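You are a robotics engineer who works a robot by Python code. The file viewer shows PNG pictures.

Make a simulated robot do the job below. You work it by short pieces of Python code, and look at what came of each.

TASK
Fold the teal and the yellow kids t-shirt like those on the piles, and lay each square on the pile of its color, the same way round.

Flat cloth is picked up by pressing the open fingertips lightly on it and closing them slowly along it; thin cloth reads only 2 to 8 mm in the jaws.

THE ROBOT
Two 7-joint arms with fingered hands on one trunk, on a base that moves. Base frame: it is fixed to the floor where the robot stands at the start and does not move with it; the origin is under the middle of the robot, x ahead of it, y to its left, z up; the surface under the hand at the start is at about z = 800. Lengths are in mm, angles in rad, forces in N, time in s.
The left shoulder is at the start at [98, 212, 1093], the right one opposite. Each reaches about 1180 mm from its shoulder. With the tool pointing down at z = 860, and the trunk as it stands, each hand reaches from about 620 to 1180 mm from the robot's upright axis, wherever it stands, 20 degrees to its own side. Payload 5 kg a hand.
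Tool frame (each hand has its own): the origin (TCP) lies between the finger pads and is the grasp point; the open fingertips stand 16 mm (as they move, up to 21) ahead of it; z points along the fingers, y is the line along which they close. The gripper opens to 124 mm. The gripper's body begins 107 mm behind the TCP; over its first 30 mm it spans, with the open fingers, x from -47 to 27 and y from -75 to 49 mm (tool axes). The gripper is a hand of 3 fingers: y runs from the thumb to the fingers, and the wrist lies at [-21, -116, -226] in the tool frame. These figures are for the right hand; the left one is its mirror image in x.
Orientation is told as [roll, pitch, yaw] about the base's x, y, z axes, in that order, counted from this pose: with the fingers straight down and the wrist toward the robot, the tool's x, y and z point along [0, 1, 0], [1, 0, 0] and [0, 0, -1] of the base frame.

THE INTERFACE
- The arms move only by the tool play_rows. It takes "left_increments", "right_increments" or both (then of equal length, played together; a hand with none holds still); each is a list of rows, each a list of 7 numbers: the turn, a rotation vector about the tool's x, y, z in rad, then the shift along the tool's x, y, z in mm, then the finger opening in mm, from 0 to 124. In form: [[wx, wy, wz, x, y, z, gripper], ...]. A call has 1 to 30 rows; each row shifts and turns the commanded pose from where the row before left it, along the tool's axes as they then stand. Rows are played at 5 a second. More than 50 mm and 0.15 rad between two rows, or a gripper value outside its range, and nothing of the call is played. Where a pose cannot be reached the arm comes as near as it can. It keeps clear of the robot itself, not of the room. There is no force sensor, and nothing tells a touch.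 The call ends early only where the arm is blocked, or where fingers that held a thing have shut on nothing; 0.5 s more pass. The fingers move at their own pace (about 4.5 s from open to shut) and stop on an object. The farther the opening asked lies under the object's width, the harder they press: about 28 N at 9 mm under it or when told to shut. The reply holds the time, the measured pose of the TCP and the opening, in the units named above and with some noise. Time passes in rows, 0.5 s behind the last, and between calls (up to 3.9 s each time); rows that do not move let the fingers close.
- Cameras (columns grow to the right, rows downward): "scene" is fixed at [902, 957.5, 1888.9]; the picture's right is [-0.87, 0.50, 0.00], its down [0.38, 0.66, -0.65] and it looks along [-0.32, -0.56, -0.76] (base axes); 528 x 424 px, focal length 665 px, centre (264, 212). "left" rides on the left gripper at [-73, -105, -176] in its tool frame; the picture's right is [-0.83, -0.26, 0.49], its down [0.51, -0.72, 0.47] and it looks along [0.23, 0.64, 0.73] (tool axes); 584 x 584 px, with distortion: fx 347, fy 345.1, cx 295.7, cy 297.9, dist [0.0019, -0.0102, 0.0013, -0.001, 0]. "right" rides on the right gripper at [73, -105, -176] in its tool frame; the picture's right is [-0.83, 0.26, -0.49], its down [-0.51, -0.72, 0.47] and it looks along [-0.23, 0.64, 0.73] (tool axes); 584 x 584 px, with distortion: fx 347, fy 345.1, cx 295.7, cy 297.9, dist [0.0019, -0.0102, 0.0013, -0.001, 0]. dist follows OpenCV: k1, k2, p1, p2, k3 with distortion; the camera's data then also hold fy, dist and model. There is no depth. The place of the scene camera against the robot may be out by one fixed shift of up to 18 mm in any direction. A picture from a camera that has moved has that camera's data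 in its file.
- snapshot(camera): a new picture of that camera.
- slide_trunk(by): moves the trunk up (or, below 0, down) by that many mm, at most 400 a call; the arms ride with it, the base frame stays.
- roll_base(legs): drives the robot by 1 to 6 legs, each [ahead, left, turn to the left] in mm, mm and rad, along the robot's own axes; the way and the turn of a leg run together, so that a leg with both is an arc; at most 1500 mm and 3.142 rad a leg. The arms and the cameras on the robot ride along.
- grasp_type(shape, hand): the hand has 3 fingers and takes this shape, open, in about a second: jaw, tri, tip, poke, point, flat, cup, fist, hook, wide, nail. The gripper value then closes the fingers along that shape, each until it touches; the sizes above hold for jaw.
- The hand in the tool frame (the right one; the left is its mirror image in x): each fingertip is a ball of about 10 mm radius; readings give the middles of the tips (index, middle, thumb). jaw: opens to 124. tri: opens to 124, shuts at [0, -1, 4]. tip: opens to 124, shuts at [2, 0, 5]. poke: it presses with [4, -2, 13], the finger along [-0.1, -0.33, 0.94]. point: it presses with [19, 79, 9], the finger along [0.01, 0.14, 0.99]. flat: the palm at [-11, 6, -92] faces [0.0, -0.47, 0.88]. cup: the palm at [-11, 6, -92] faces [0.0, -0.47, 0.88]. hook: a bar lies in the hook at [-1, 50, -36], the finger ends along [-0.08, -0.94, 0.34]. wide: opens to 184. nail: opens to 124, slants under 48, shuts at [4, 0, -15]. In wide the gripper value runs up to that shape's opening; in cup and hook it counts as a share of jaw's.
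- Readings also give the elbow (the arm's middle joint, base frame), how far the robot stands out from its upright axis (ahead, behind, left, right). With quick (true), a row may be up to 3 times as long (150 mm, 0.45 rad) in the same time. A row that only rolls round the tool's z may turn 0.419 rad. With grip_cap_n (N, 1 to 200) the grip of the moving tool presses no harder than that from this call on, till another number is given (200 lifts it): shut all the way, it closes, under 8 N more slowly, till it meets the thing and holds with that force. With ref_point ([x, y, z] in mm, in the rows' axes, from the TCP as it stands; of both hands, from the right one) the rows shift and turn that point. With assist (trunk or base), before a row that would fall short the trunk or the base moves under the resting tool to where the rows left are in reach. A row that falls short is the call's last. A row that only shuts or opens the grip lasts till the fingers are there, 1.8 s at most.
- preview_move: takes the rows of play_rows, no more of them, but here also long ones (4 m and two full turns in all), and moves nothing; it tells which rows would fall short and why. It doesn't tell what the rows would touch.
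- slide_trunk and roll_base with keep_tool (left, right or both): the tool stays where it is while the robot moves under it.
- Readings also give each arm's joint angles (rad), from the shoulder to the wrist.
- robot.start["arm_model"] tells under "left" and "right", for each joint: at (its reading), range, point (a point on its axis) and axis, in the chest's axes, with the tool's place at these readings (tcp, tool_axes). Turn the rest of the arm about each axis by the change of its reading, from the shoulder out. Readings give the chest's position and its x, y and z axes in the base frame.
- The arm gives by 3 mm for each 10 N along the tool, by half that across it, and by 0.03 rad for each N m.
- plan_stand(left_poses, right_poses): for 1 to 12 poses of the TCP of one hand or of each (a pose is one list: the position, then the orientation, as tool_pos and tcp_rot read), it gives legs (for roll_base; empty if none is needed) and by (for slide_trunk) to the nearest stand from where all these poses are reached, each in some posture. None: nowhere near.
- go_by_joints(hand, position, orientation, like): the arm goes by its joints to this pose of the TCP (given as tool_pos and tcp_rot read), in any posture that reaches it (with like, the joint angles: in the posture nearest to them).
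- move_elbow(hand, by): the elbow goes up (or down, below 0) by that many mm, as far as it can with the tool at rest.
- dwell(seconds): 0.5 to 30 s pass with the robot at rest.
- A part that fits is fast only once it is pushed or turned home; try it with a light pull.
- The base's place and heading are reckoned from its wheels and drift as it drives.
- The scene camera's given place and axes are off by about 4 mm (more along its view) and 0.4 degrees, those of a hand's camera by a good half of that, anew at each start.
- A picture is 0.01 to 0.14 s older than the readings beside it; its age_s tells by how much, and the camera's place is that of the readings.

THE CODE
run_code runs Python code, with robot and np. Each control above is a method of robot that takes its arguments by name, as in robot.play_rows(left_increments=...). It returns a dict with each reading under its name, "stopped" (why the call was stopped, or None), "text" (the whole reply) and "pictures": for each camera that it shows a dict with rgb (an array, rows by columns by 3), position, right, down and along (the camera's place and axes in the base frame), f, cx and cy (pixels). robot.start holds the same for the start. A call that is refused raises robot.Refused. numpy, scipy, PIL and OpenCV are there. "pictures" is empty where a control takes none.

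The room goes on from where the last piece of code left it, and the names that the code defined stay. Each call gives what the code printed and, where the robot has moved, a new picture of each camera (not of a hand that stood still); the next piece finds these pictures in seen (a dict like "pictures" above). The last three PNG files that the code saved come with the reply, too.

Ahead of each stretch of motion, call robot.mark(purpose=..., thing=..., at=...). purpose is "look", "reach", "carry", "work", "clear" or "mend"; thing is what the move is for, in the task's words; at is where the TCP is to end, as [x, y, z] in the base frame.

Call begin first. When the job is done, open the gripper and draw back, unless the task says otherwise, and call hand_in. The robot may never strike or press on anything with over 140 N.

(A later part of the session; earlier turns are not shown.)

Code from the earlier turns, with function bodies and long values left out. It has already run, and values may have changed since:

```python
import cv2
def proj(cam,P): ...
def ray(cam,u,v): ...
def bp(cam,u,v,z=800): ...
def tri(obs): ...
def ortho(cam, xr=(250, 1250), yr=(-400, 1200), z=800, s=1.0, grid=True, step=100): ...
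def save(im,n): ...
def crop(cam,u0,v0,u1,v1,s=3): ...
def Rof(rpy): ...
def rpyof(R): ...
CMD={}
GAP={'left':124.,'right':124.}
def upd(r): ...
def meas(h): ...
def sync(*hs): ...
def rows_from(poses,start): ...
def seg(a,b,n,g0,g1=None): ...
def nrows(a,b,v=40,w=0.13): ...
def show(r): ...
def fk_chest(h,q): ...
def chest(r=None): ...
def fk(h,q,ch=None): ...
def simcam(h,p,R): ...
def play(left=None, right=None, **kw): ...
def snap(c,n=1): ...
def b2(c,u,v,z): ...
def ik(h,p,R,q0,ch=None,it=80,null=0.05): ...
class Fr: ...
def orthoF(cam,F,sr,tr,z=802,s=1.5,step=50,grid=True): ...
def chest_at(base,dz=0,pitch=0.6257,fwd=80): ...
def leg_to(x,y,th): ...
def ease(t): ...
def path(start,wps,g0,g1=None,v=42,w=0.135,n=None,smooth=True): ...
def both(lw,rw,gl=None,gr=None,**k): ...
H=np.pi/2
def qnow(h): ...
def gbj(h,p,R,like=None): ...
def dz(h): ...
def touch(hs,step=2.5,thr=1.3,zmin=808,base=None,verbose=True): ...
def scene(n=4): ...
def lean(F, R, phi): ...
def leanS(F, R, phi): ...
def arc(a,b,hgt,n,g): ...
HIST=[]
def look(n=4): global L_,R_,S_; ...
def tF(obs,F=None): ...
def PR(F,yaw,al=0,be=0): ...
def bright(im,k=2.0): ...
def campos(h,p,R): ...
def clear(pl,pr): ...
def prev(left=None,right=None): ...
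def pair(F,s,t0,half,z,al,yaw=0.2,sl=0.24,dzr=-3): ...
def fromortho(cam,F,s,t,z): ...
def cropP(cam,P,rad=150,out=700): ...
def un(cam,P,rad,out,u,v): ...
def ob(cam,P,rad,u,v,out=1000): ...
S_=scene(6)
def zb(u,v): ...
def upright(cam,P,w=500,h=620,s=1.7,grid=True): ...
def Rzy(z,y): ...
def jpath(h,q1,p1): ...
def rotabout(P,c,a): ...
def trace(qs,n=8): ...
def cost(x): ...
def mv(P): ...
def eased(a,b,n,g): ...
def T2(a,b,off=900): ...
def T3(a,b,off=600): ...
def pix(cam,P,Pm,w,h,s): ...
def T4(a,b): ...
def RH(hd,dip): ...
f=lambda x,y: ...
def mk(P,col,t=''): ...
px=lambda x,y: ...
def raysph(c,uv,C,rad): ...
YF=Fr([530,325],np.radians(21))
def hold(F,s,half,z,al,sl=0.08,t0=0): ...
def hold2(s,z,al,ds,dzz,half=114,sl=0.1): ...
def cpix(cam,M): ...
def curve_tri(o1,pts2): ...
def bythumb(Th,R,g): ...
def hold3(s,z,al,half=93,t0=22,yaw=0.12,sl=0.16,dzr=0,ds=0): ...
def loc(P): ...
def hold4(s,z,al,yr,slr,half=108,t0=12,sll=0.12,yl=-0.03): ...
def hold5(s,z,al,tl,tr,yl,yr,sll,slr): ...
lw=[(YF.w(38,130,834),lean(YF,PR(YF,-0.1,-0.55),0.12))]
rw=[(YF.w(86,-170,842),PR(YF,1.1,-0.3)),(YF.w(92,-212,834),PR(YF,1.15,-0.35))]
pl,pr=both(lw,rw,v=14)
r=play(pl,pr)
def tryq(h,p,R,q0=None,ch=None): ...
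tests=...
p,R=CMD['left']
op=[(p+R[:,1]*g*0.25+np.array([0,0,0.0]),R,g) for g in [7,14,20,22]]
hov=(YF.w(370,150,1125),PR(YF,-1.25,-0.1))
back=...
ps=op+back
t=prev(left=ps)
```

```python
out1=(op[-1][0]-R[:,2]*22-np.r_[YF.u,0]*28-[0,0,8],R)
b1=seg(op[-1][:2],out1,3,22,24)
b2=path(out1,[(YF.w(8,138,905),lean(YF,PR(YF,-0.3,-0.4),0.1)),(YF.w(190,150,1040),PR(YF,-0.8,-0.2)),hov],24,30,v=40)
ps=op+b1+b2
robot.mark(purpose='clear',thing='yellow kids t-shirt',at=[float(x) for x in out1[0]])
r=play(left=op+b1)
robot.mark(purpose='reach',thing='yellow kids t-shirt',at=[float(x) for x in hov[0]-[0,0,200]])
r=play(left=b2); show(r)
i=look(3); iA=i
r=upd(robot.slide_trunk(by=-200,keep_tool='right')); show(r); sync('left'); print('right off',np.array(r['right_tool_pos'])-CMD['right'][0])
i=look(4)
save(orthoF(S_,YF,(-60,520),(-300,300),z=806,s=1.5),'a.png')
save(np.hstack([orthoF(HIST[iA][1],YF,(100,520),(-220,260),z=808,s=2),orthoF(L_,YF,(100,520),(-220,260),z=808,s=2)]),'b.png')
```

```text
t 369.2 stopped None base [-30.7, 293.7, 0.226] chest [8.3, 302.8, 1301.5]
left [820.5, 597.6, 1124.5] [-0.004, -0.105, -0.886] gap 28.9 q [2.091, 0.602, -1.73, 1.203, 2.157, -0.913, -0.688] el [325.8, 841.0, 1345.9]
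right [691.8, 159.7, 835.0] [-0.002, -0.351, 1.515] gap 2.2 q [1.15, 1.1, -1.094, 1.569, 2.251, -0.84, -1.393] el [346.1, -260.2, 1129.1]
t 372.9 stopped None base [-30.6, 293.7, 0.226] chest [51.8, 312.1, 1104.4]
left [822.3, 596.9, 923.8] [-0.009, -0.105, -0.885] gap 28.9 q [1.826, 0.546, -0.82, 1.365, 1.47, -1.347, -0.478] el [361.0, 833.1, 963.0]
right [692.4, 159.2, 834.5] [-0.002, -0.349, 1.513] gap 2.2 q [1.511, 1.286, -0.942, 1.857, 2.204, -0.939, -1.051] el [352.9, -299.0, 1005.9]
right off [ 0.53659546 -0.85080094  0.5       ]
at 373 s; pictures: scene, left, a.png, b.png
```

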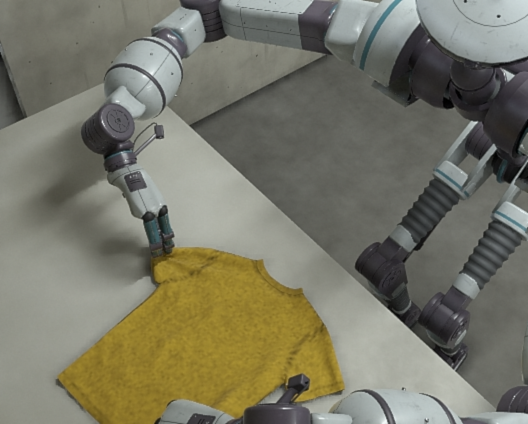

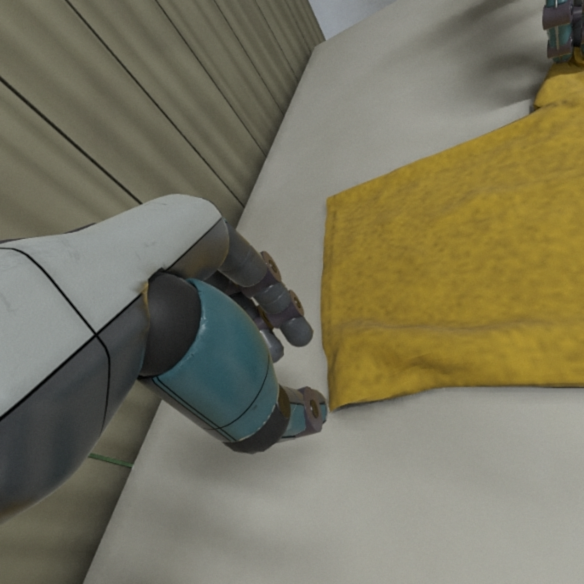

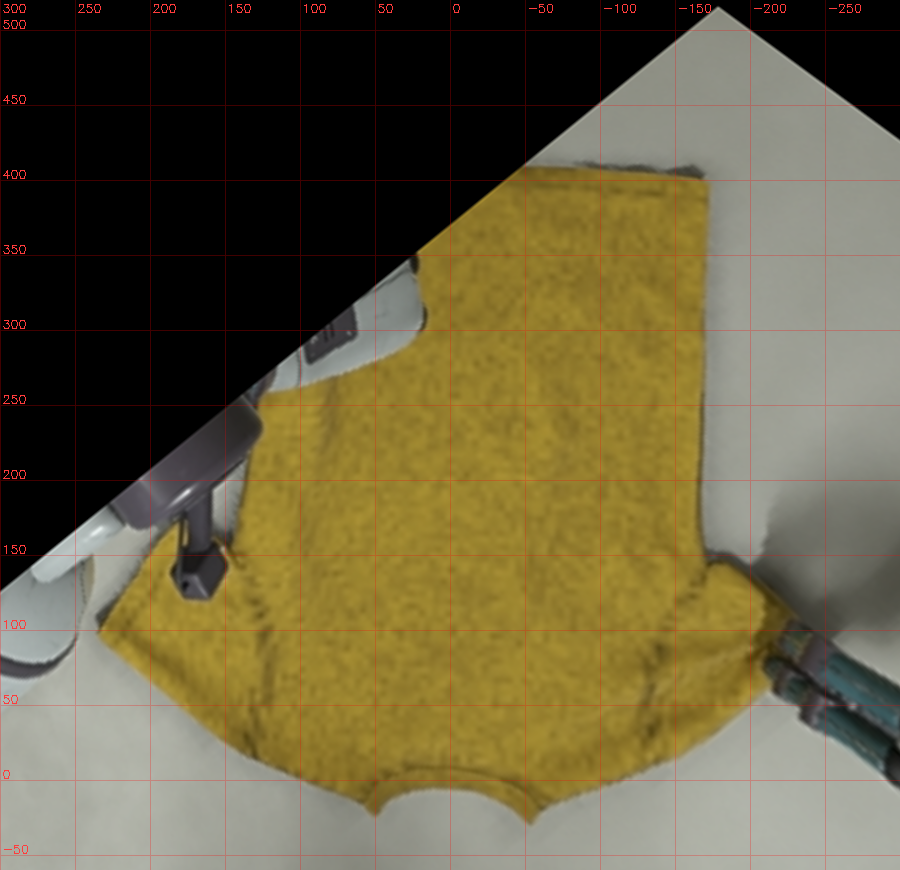

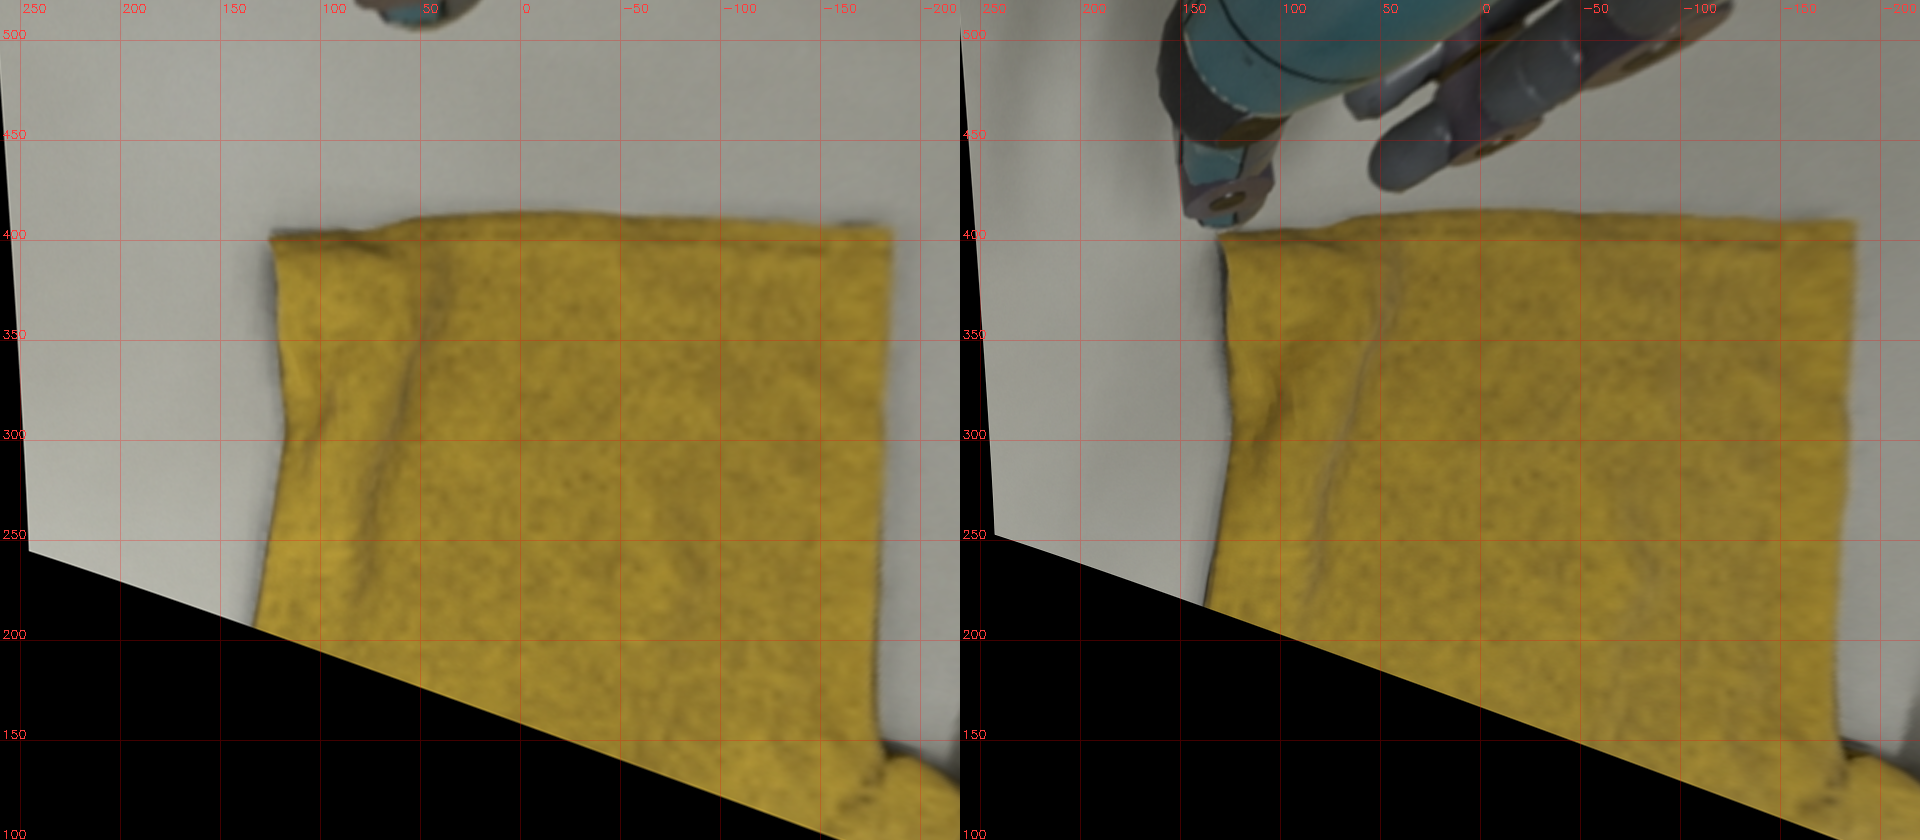

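```python
a,_=cropP(S_,YF.w(110,-190,815),rad=100,out=750)
b,_=cropP(L_,YF.w(110,-190,815),rad=100,out=750)
c,_=cropP(HIST[iA][1],YF.w(110,-190,815),rad=100,out=750)
d,_=cropP(R_,YF.w(110,-190,815),rad=100,out=750)
save(bright(np.vstack([np.hstack([a,b]),np.hstack([c,d])]),1.4),'a.png')
print(tF([(L_,330,196),(S_,57,379)],YF),tF([(L_,331,409),(HIST[iA][1],*proj(HIST[iA][1],YF.w(400,125,808)))],YF))
```

```text
(array([ 400.7, -163.2,  820. ]), array([5.3, 5.3])) (array([403. , 125.4, 802.4]), array([2.3, 2.3]))
at 373 s; pictures: a.png
```

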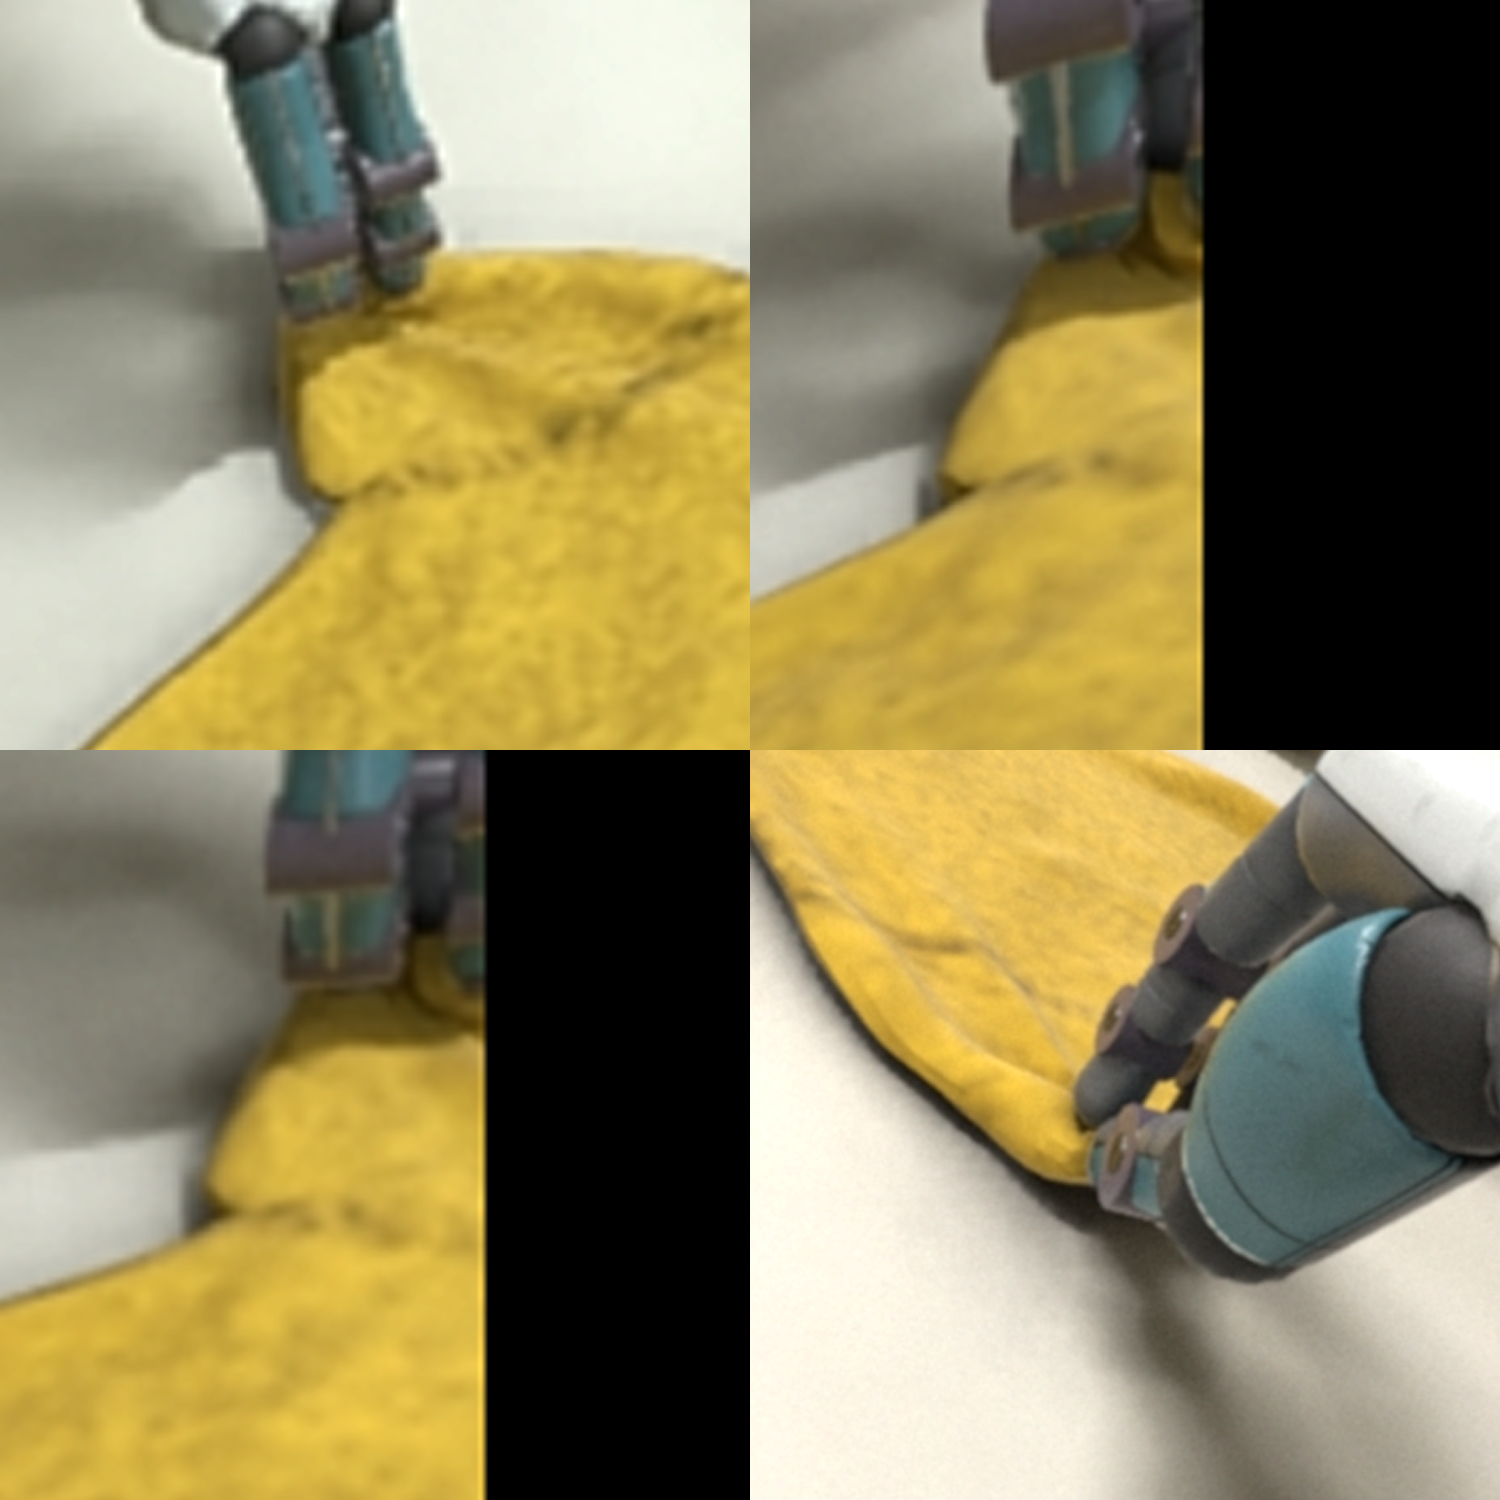

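```python
Y2=Fr(YF.w(-14,-1.5)[:2],YF.a-np.radians(2.7))
def l2(P): return np.r_[Y2.l(P),P[2]].round(1)
print(l2(YF.w(402,-173)),l2(YF.w(403,130)),l2(YF.w(150,143)),l2(YF.w(145,-168)),l2(CMD['right'][0]))
RLh=PR(Y2,-1.45,0.03)
w=(Y2.w(398,-136,858),RLh)
ps=path(CMD['left'],[(Y2.w(396,-60,905),PR(Y2,-1.4,0)),w],GAP['left'],27,v=40)
t=prev(left=ps); print(len(ps),t,clear(ps,[CMD['right']+(0,)]))
if t.startswith('every'):
    robot.mark(purpose='reach',thing='yellow kids t-shirt',at=[float(x) for x in Y2.w(398,-136,824)])
    r=play(left=ps); show(r)
    i=look(4)
    save(np.hstack([orthoF(L_,Y2,(300,480),(-230,-50),z=808,s=4,step=20),orthoF(S_,Y2,(300,480),(-230,-50),z=808,s=4,step=20)]),'a.png')
```

```text
[ 423.6 -151.7  800. ] [410.3 151.  800. ] [157.  152.1 800. ] [ 166.7 -158.8  800. ] [ 115.8 -205.3  834. ]
8 every row is in reach 219
t 375.1 stopped None base [-30.5, 293.6, 0.226] chest [51.9, 312.0, 1105.0]
left [937.7, 314.9, 856.4] [0.003, 0.04, -1.129] gap 27.8 q [2.042, -0.072, -1.096, 0.634, 1.489, -1.267, -0.757] el [493.8, 563.9, 1036.9]
right [692.7, 159.3, 834.2] [0.0, -0.349, 1.515] gap 2.2 q [1.51, 1.285, -0.942, 1.855, 2.204, -0.939, -1.052] el [353.0, -299.0, 1007.0]
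at 375 s; pictures: scene, left, a.png
```

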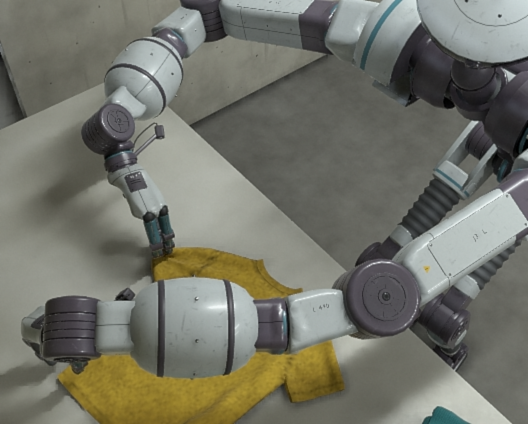

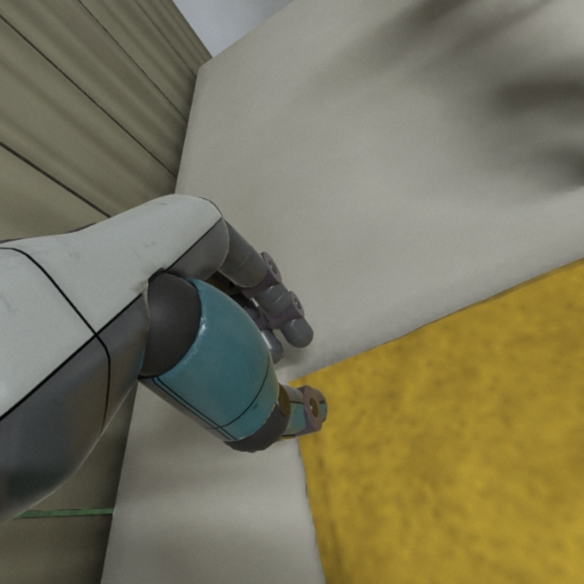

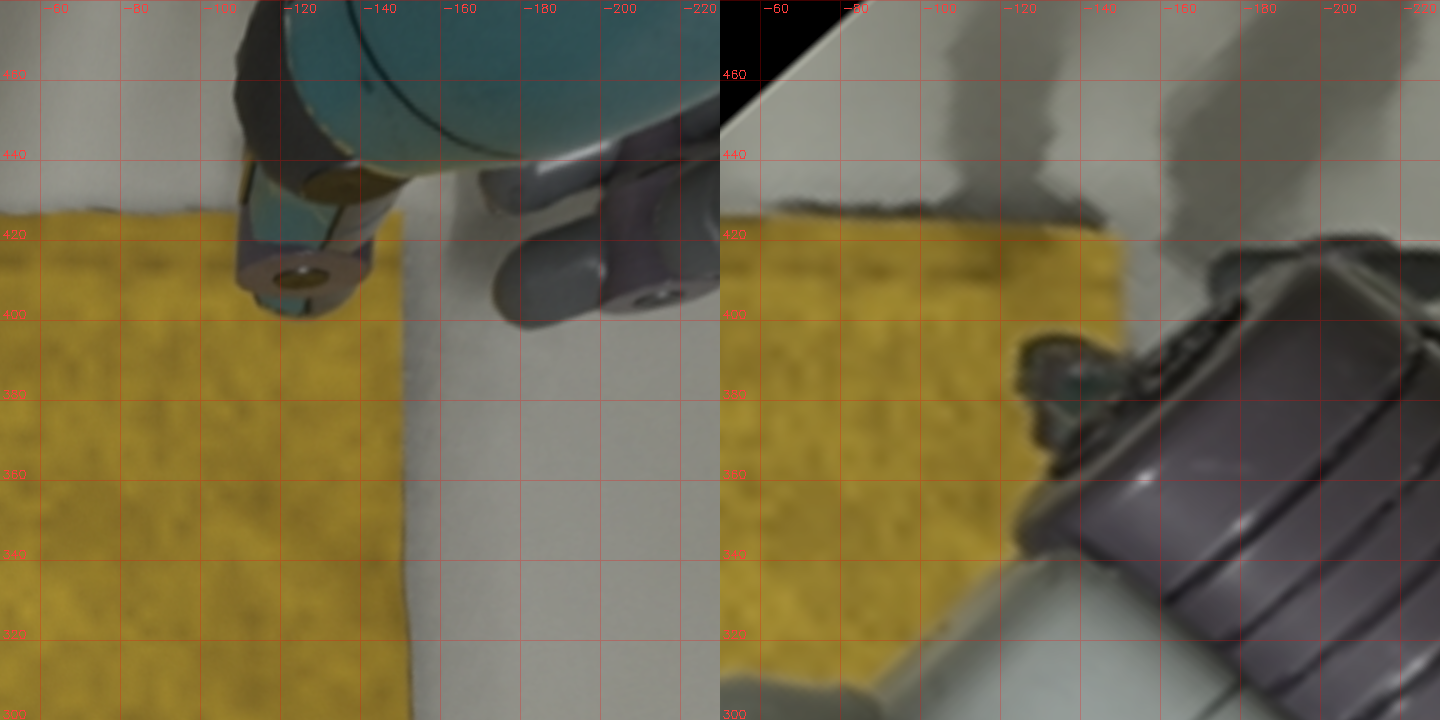

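```python
w=(Y2.w(399,-135.5,828),RLh)
r=play(left=path(CMD['left'],[w],27,27,v=14)); print(dz('left'))
r=touch(['left'],step=2.2,thr=1.6,zmin=816,base={'left':min(0,dz('left'))})
i=look(3)
b,_=cropP(L_,Y2.w(400,-135,812),rad=80,out=800); save(bright(b,1.4),'a.png')
```

```text
-2.2999999999999545
[('left', np.float64(825.8), np.float64(-1.4), 27.8, [0.007, 0.036])]
[('left', np.float64(823.6), np.float64(0.4), 27.8, [0.005, 0.036])]
at 378 s; pictures: scene, left, a.png
```

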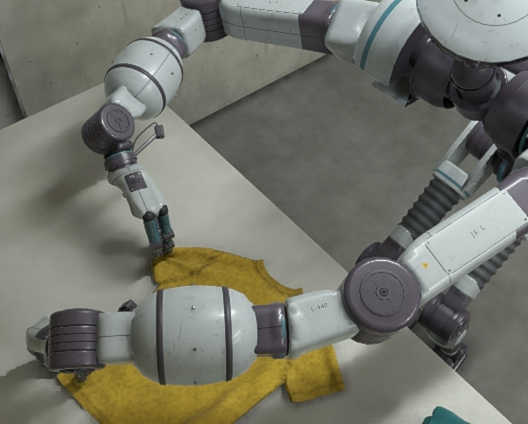

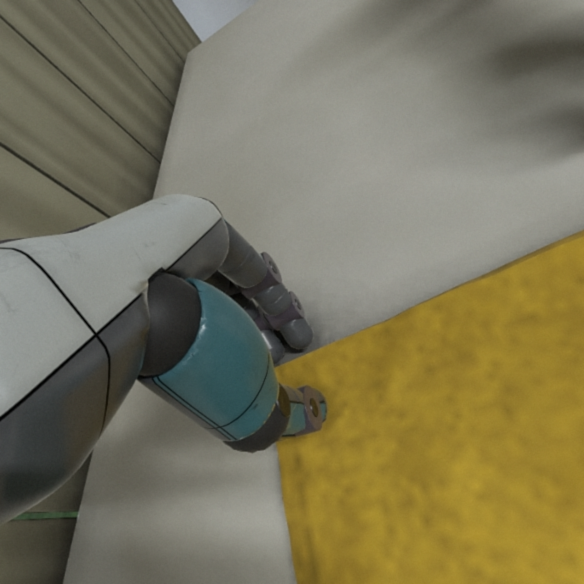

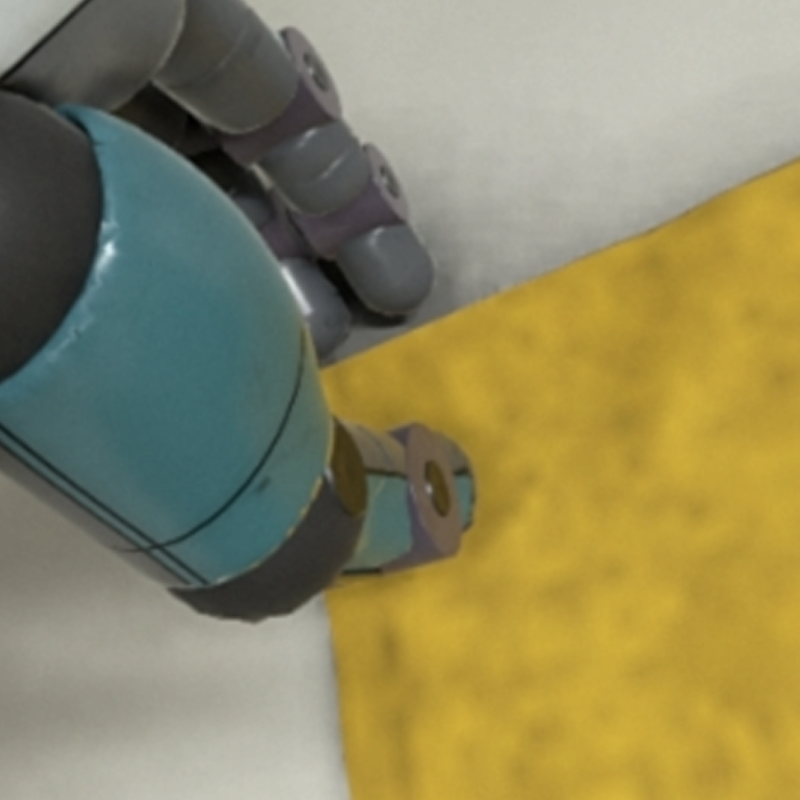

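```python
p,R=CMD['left']
ps=seg((p,R),(p-R[:,1]*np.array([1,1,0])*19+[0,0,-1.0],R),8,27,0); ps+=[ps[-1]]
r=play(left=ps); print(dz('left'),r['left_finger_gap'],r['left_fingertips'],r['stopped'],l2(CMD['left'][0]))
i=look(3)
b,_=cropP(L_,Y2.w(400,-125,812),rad=80,out=800); save(bright(b,1.4),'a.png')
```

```text
0.8000000000000682 5.9 [[-7.8, 11.8, 4.0], [16.2, 7.2, 2.1], [-0.9, -6.3, 1.1]] None [ 396.7 -116.6  822.6]
at 380 s; pictures: scene, left, a.png
```

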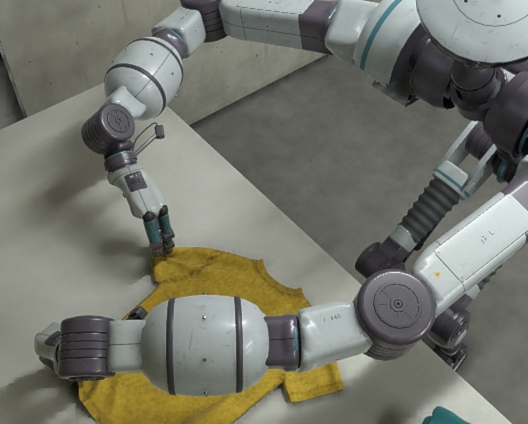

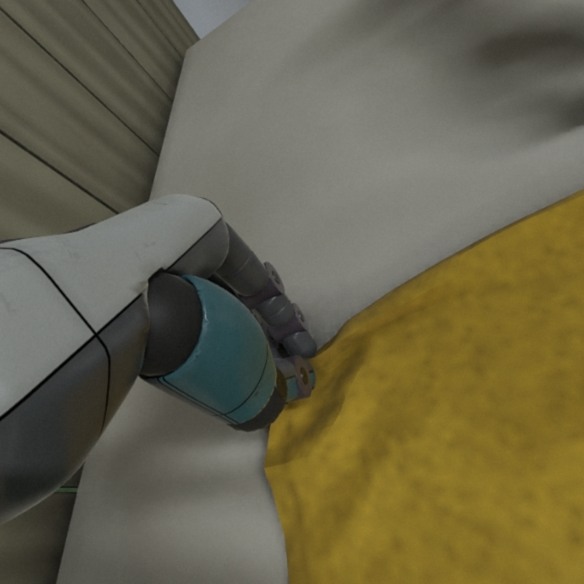

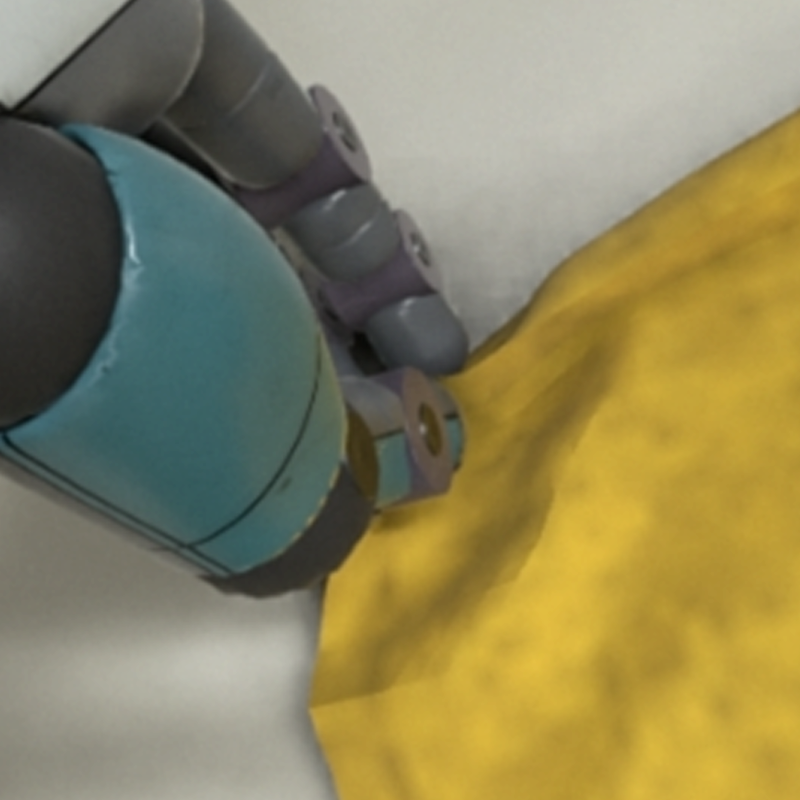

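```python
p,R=CMD['left']
robot.mark(purpose='work',thing='yellow kids t-shirt',at=[float(x) for x in p+[0,0,12]])
r=play(left=[(p,R,0)]+seg((p,R),(p+[0,0,12],R),2,0)); print(dz('left'),r['left_finger_gap'],r['left_fingertips'],r['stopped'])
i=look(3)
b,_=cropP(L_,Y2.w(400,-125,812),rad=80,out=800); save(bright(b,1.4),'a.png')
```

```text
-1.9999999999998863 3.3 [[-8.2, 13.3, 4.9], [14.9, 7.0, 3.1], [-0.9, -4.7, 1.0]] None
at 381 s; pictures: scene, left, a.png
```

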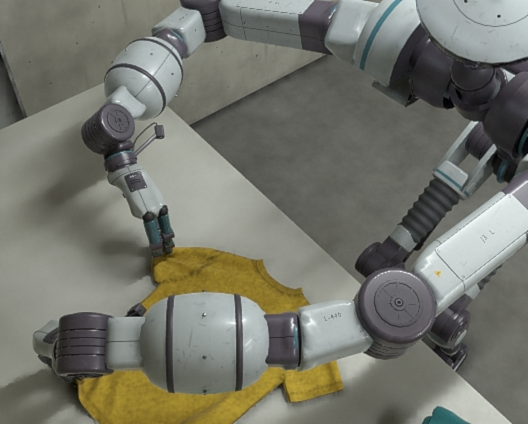

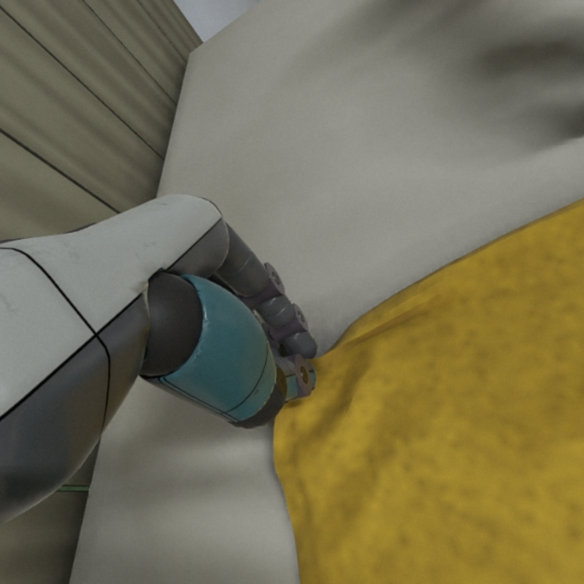

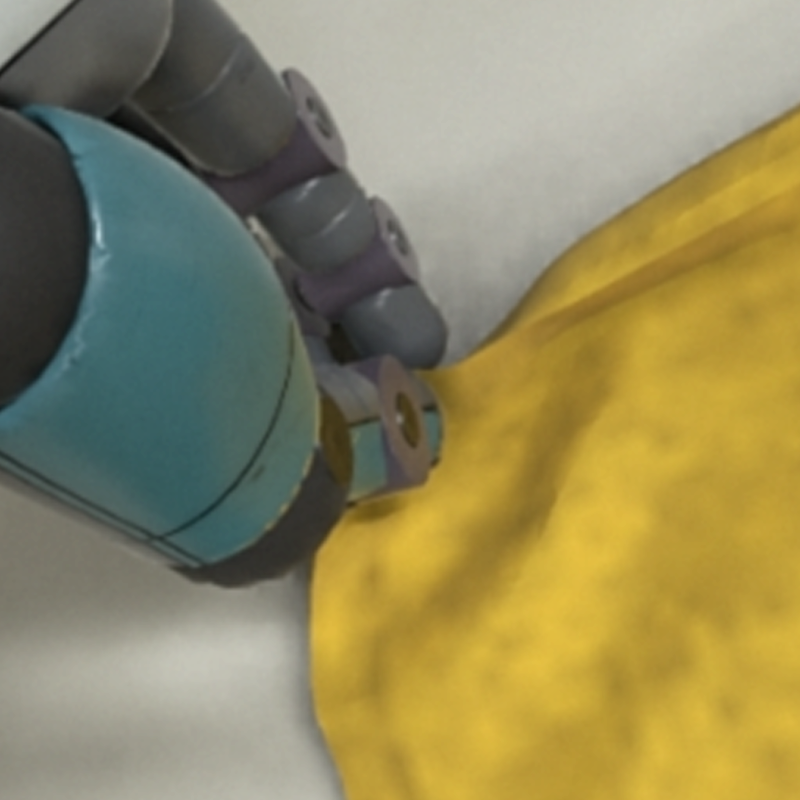

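```python
le=(Y2.w(398,-47,834),PR(Y2,-1.58,-0.42)); re=(Y2.w(113,27,833),PR(Y2,1.75,0.35))
n=16
pl=arc(CMD['left'],le,20,n,0); pr=arc(CMD['right'],re,76,n,0)
t=prev(pl,pr); cl=clear(pl,pr); print(t,cl)
for a,b in zip(pl,pr): print(l2(a[0]),l2(b[0]))
```

```text
every row is in reach 149
[ 396.8 -114.5  838.5] [ 115.7 -198.1  848.8]
[ 396.8 -111.6  842.2] [ 115.6 -188.4  863. ]
[ 396.9 -107.9  845.6] [ 115.4 -176.1  876.1]
[ 397.  -103.6  848.6] [ 115.3 -161.6  887.6]
[397.  -98.7 851.1] [ 115.1 -145.3  896.9]
[397.1 -93.3 852.9] [ 114.9 -127.4  903.9]
[397.2 -87.6 854. ] [ 114.6 -108.5  908.1]
[397.4 -81.8 854.3] [114.4 -89.1 909.5]
[397.5 -76.  853.9] [114.2 -69.7 908. ]
[397.6 -70.3 852.7] [113.9 -50.9 903.6]
[397.7 -65.  850.8] [113.7 -33.  896.5]
[397.8 -60.1 848.3] [113.5 -16.6 886.9]
[397.8 -55.7 845.2] [113.4  -2.2 875.3]
[397.9 -52.1 841.7] [113.2  10.1 862.2]
[398.  -49.1 837.9] [113.1  19.9 847.9]
[398. -47. 834.] [113.  27. 833.]
at 381 s; pictures: scene
```

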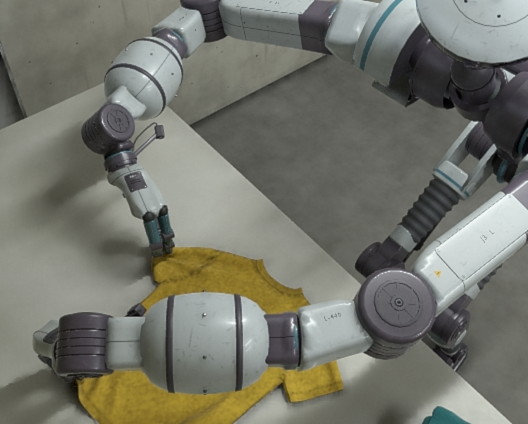

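```python
robot.mark(purpose='work',thing='yellow kids t-shirt',at=[float(x) for x in re[0]])
r=play(pl,pr); show(r)
i=look(4)
save(orthoF(S_,Y2,(-50,480),(-260,280),z=808,s=1.7),'a.png')
save(np.hstack([orthoF(L_,Y2,(-50,480),(-220,220),z=812,s=1.9),orthoF(R_,Y2,(-50,480),(-220,220),z=812,s=1.9)]),'b.png')
```

```text
t 384.5 stopped None base [-30.5, 293.7, 0.226] chest [51.6, 311.8, 1105.3]
left [910.6, 399.9, 833.1] [0.007, -0.417, -1.267] gap 1.1 q [1.866, 0.236, -1.052, 0.901, 1.96, -1.101, -1.126] el [442.9, 702.9, 957.1]
right [616.5, 379.1, 832.2] [0.002, 0.349, 2.072] gap 2.2 q [1.937, 0.661, -1.269, 1.906, 1.6, -1.531, -0.63] el [554.1, -63.0, 1002.0]
at 385 s; pictures: scene, right, left, a.png, b.png
```

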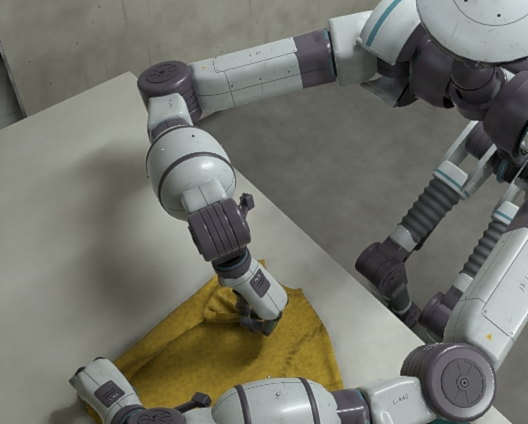

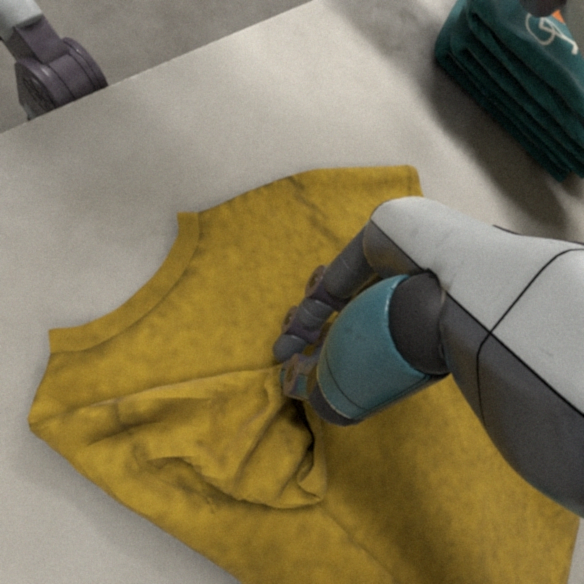

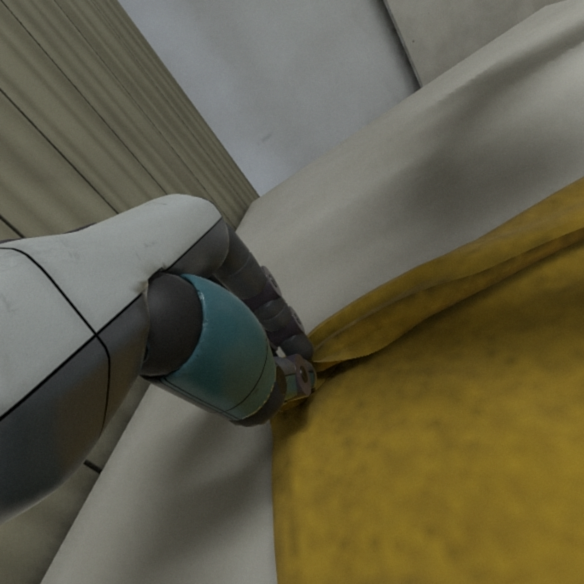

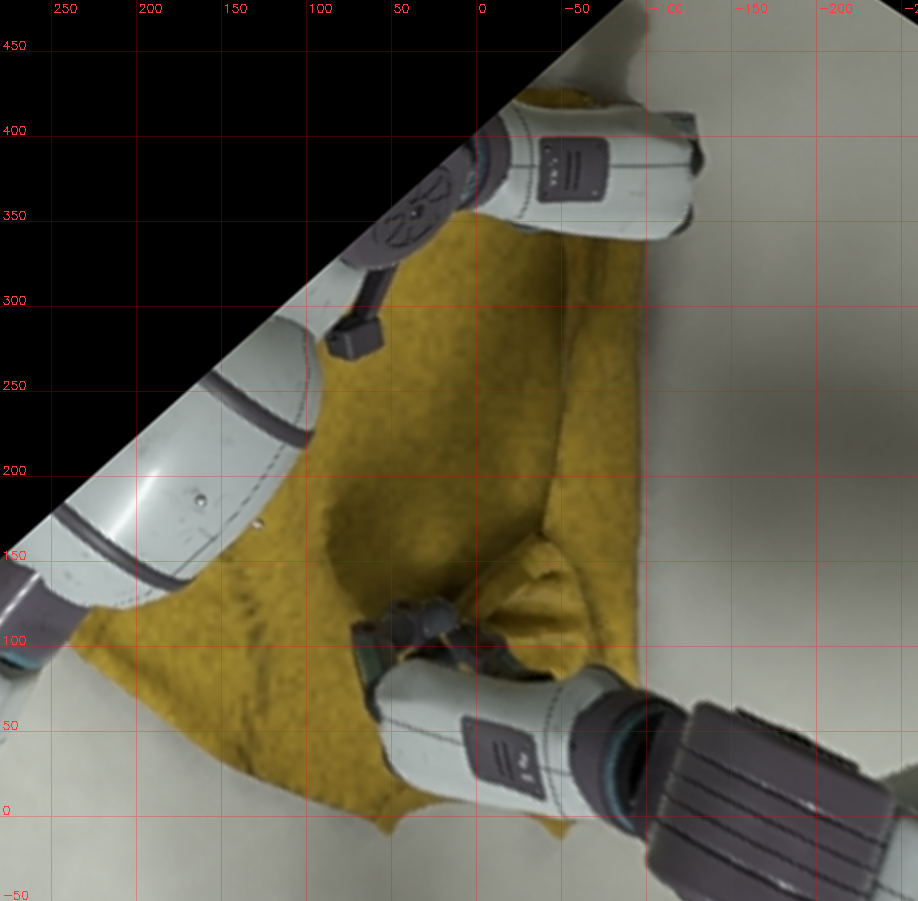

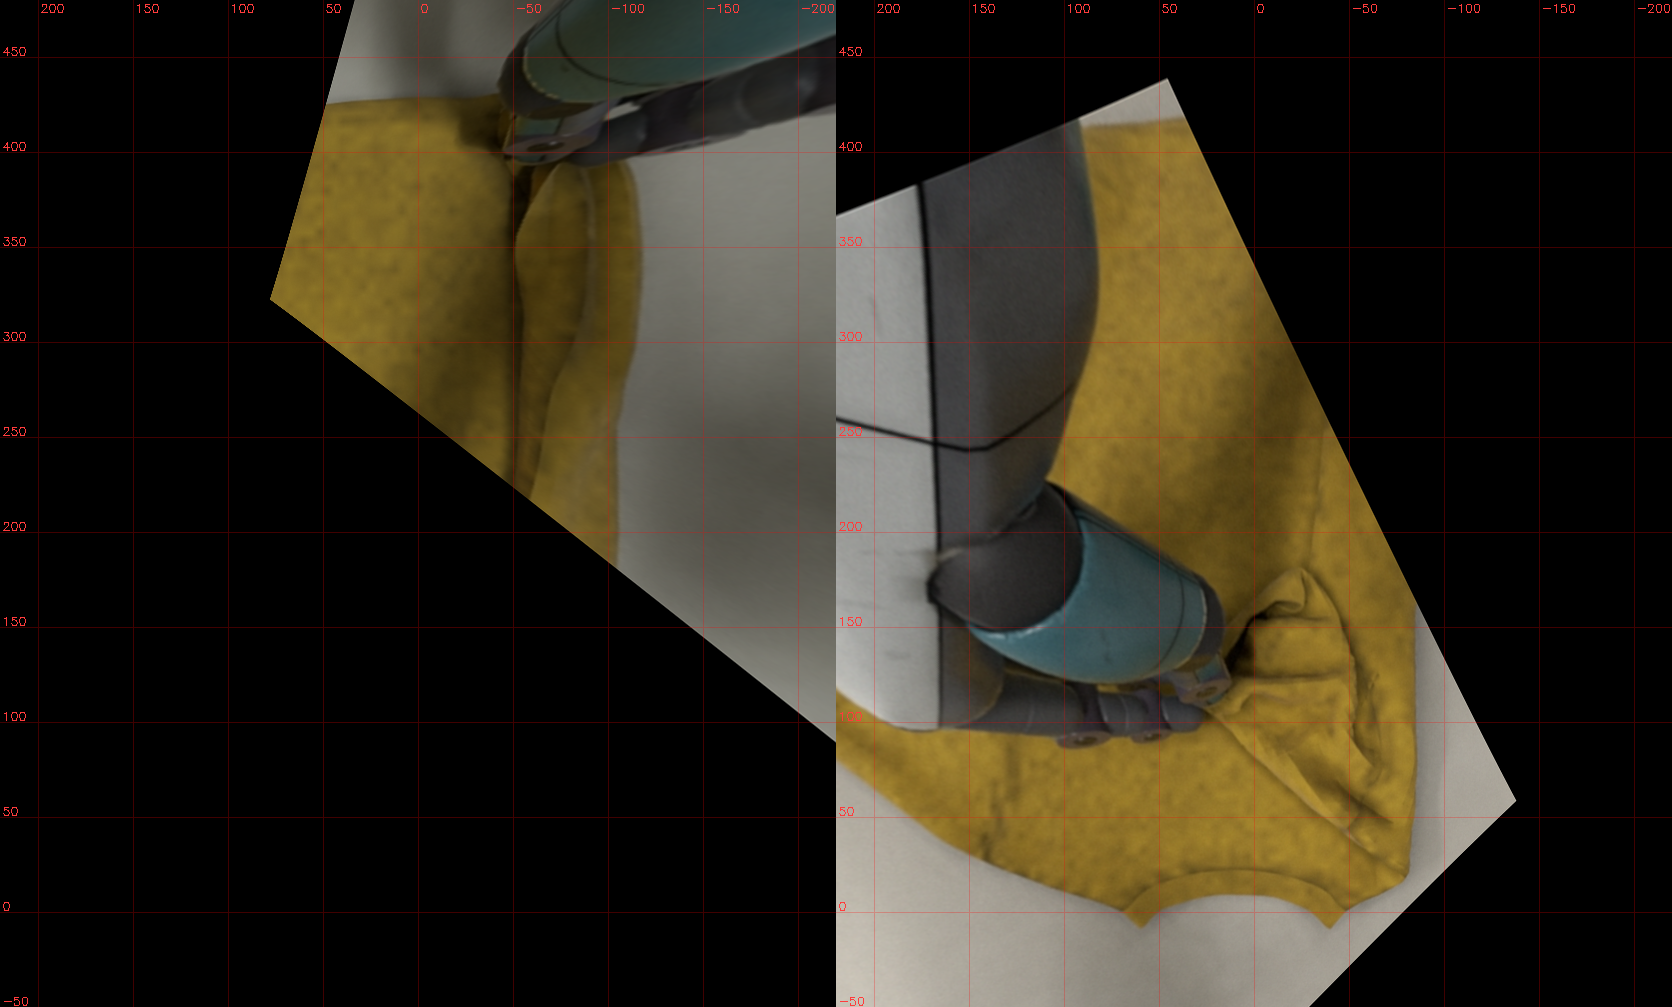

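```python
le=(Y2.w(398,-31,832),PR(Y2,-1.58,-0.5)); re=(Y2.w(115,40,831),PR(Y2,1.8,0.4))
pl=seg(CMD['left'],le,3,0); pr=seg(CMD['right'],re,3,0)
t=prev(pl,pr); cl=clear(pl,pr); print(t,cl)
r=play(pl,pr); show(r)
i=look(4)
save(orthoF(S_,Y2,(-50,480),(-260,280),z=808,s=1.7),'a.png')
save(np.hstack([orthoF(L_,Y2,(-50,480),(-220,220),z=812,s=1.9),orthoF(R_,Y2,(-50,480),(-220,220),z=812,s=1.9)]),'b.png')
save(bright(cv2.resize(L_['rgb'][150:500,234:584],None,fx=3,fy=3,interpolation=cv2.INTER_CUBIC),1.9),'c.png')
```

```text
every row is in reach 150
t 385.7 stopped None base [-30.5, 293.7, 0.226] chest [51.8, 312.1, 1104.4]
left [905.4, 415.4, 830.7] [0.005, -0.489, -1.265] gap 1.1 q [1.824, 0.265, -1.002, 0.923, 2.0, -1.1, -1.173] el [430.9, 715.8, 940.1]
right [614.2, 391.9, 830.5] [0.003, 0.398, 2.124] gap 2.2 q [1.967, 0.618, -1.306, 1.894, 1.585, -1.557, -0.642] el [563.1, -42.1, 1008.1]
at 386 s; pictures: scene, right, left, a.png, b.png, c.png
```

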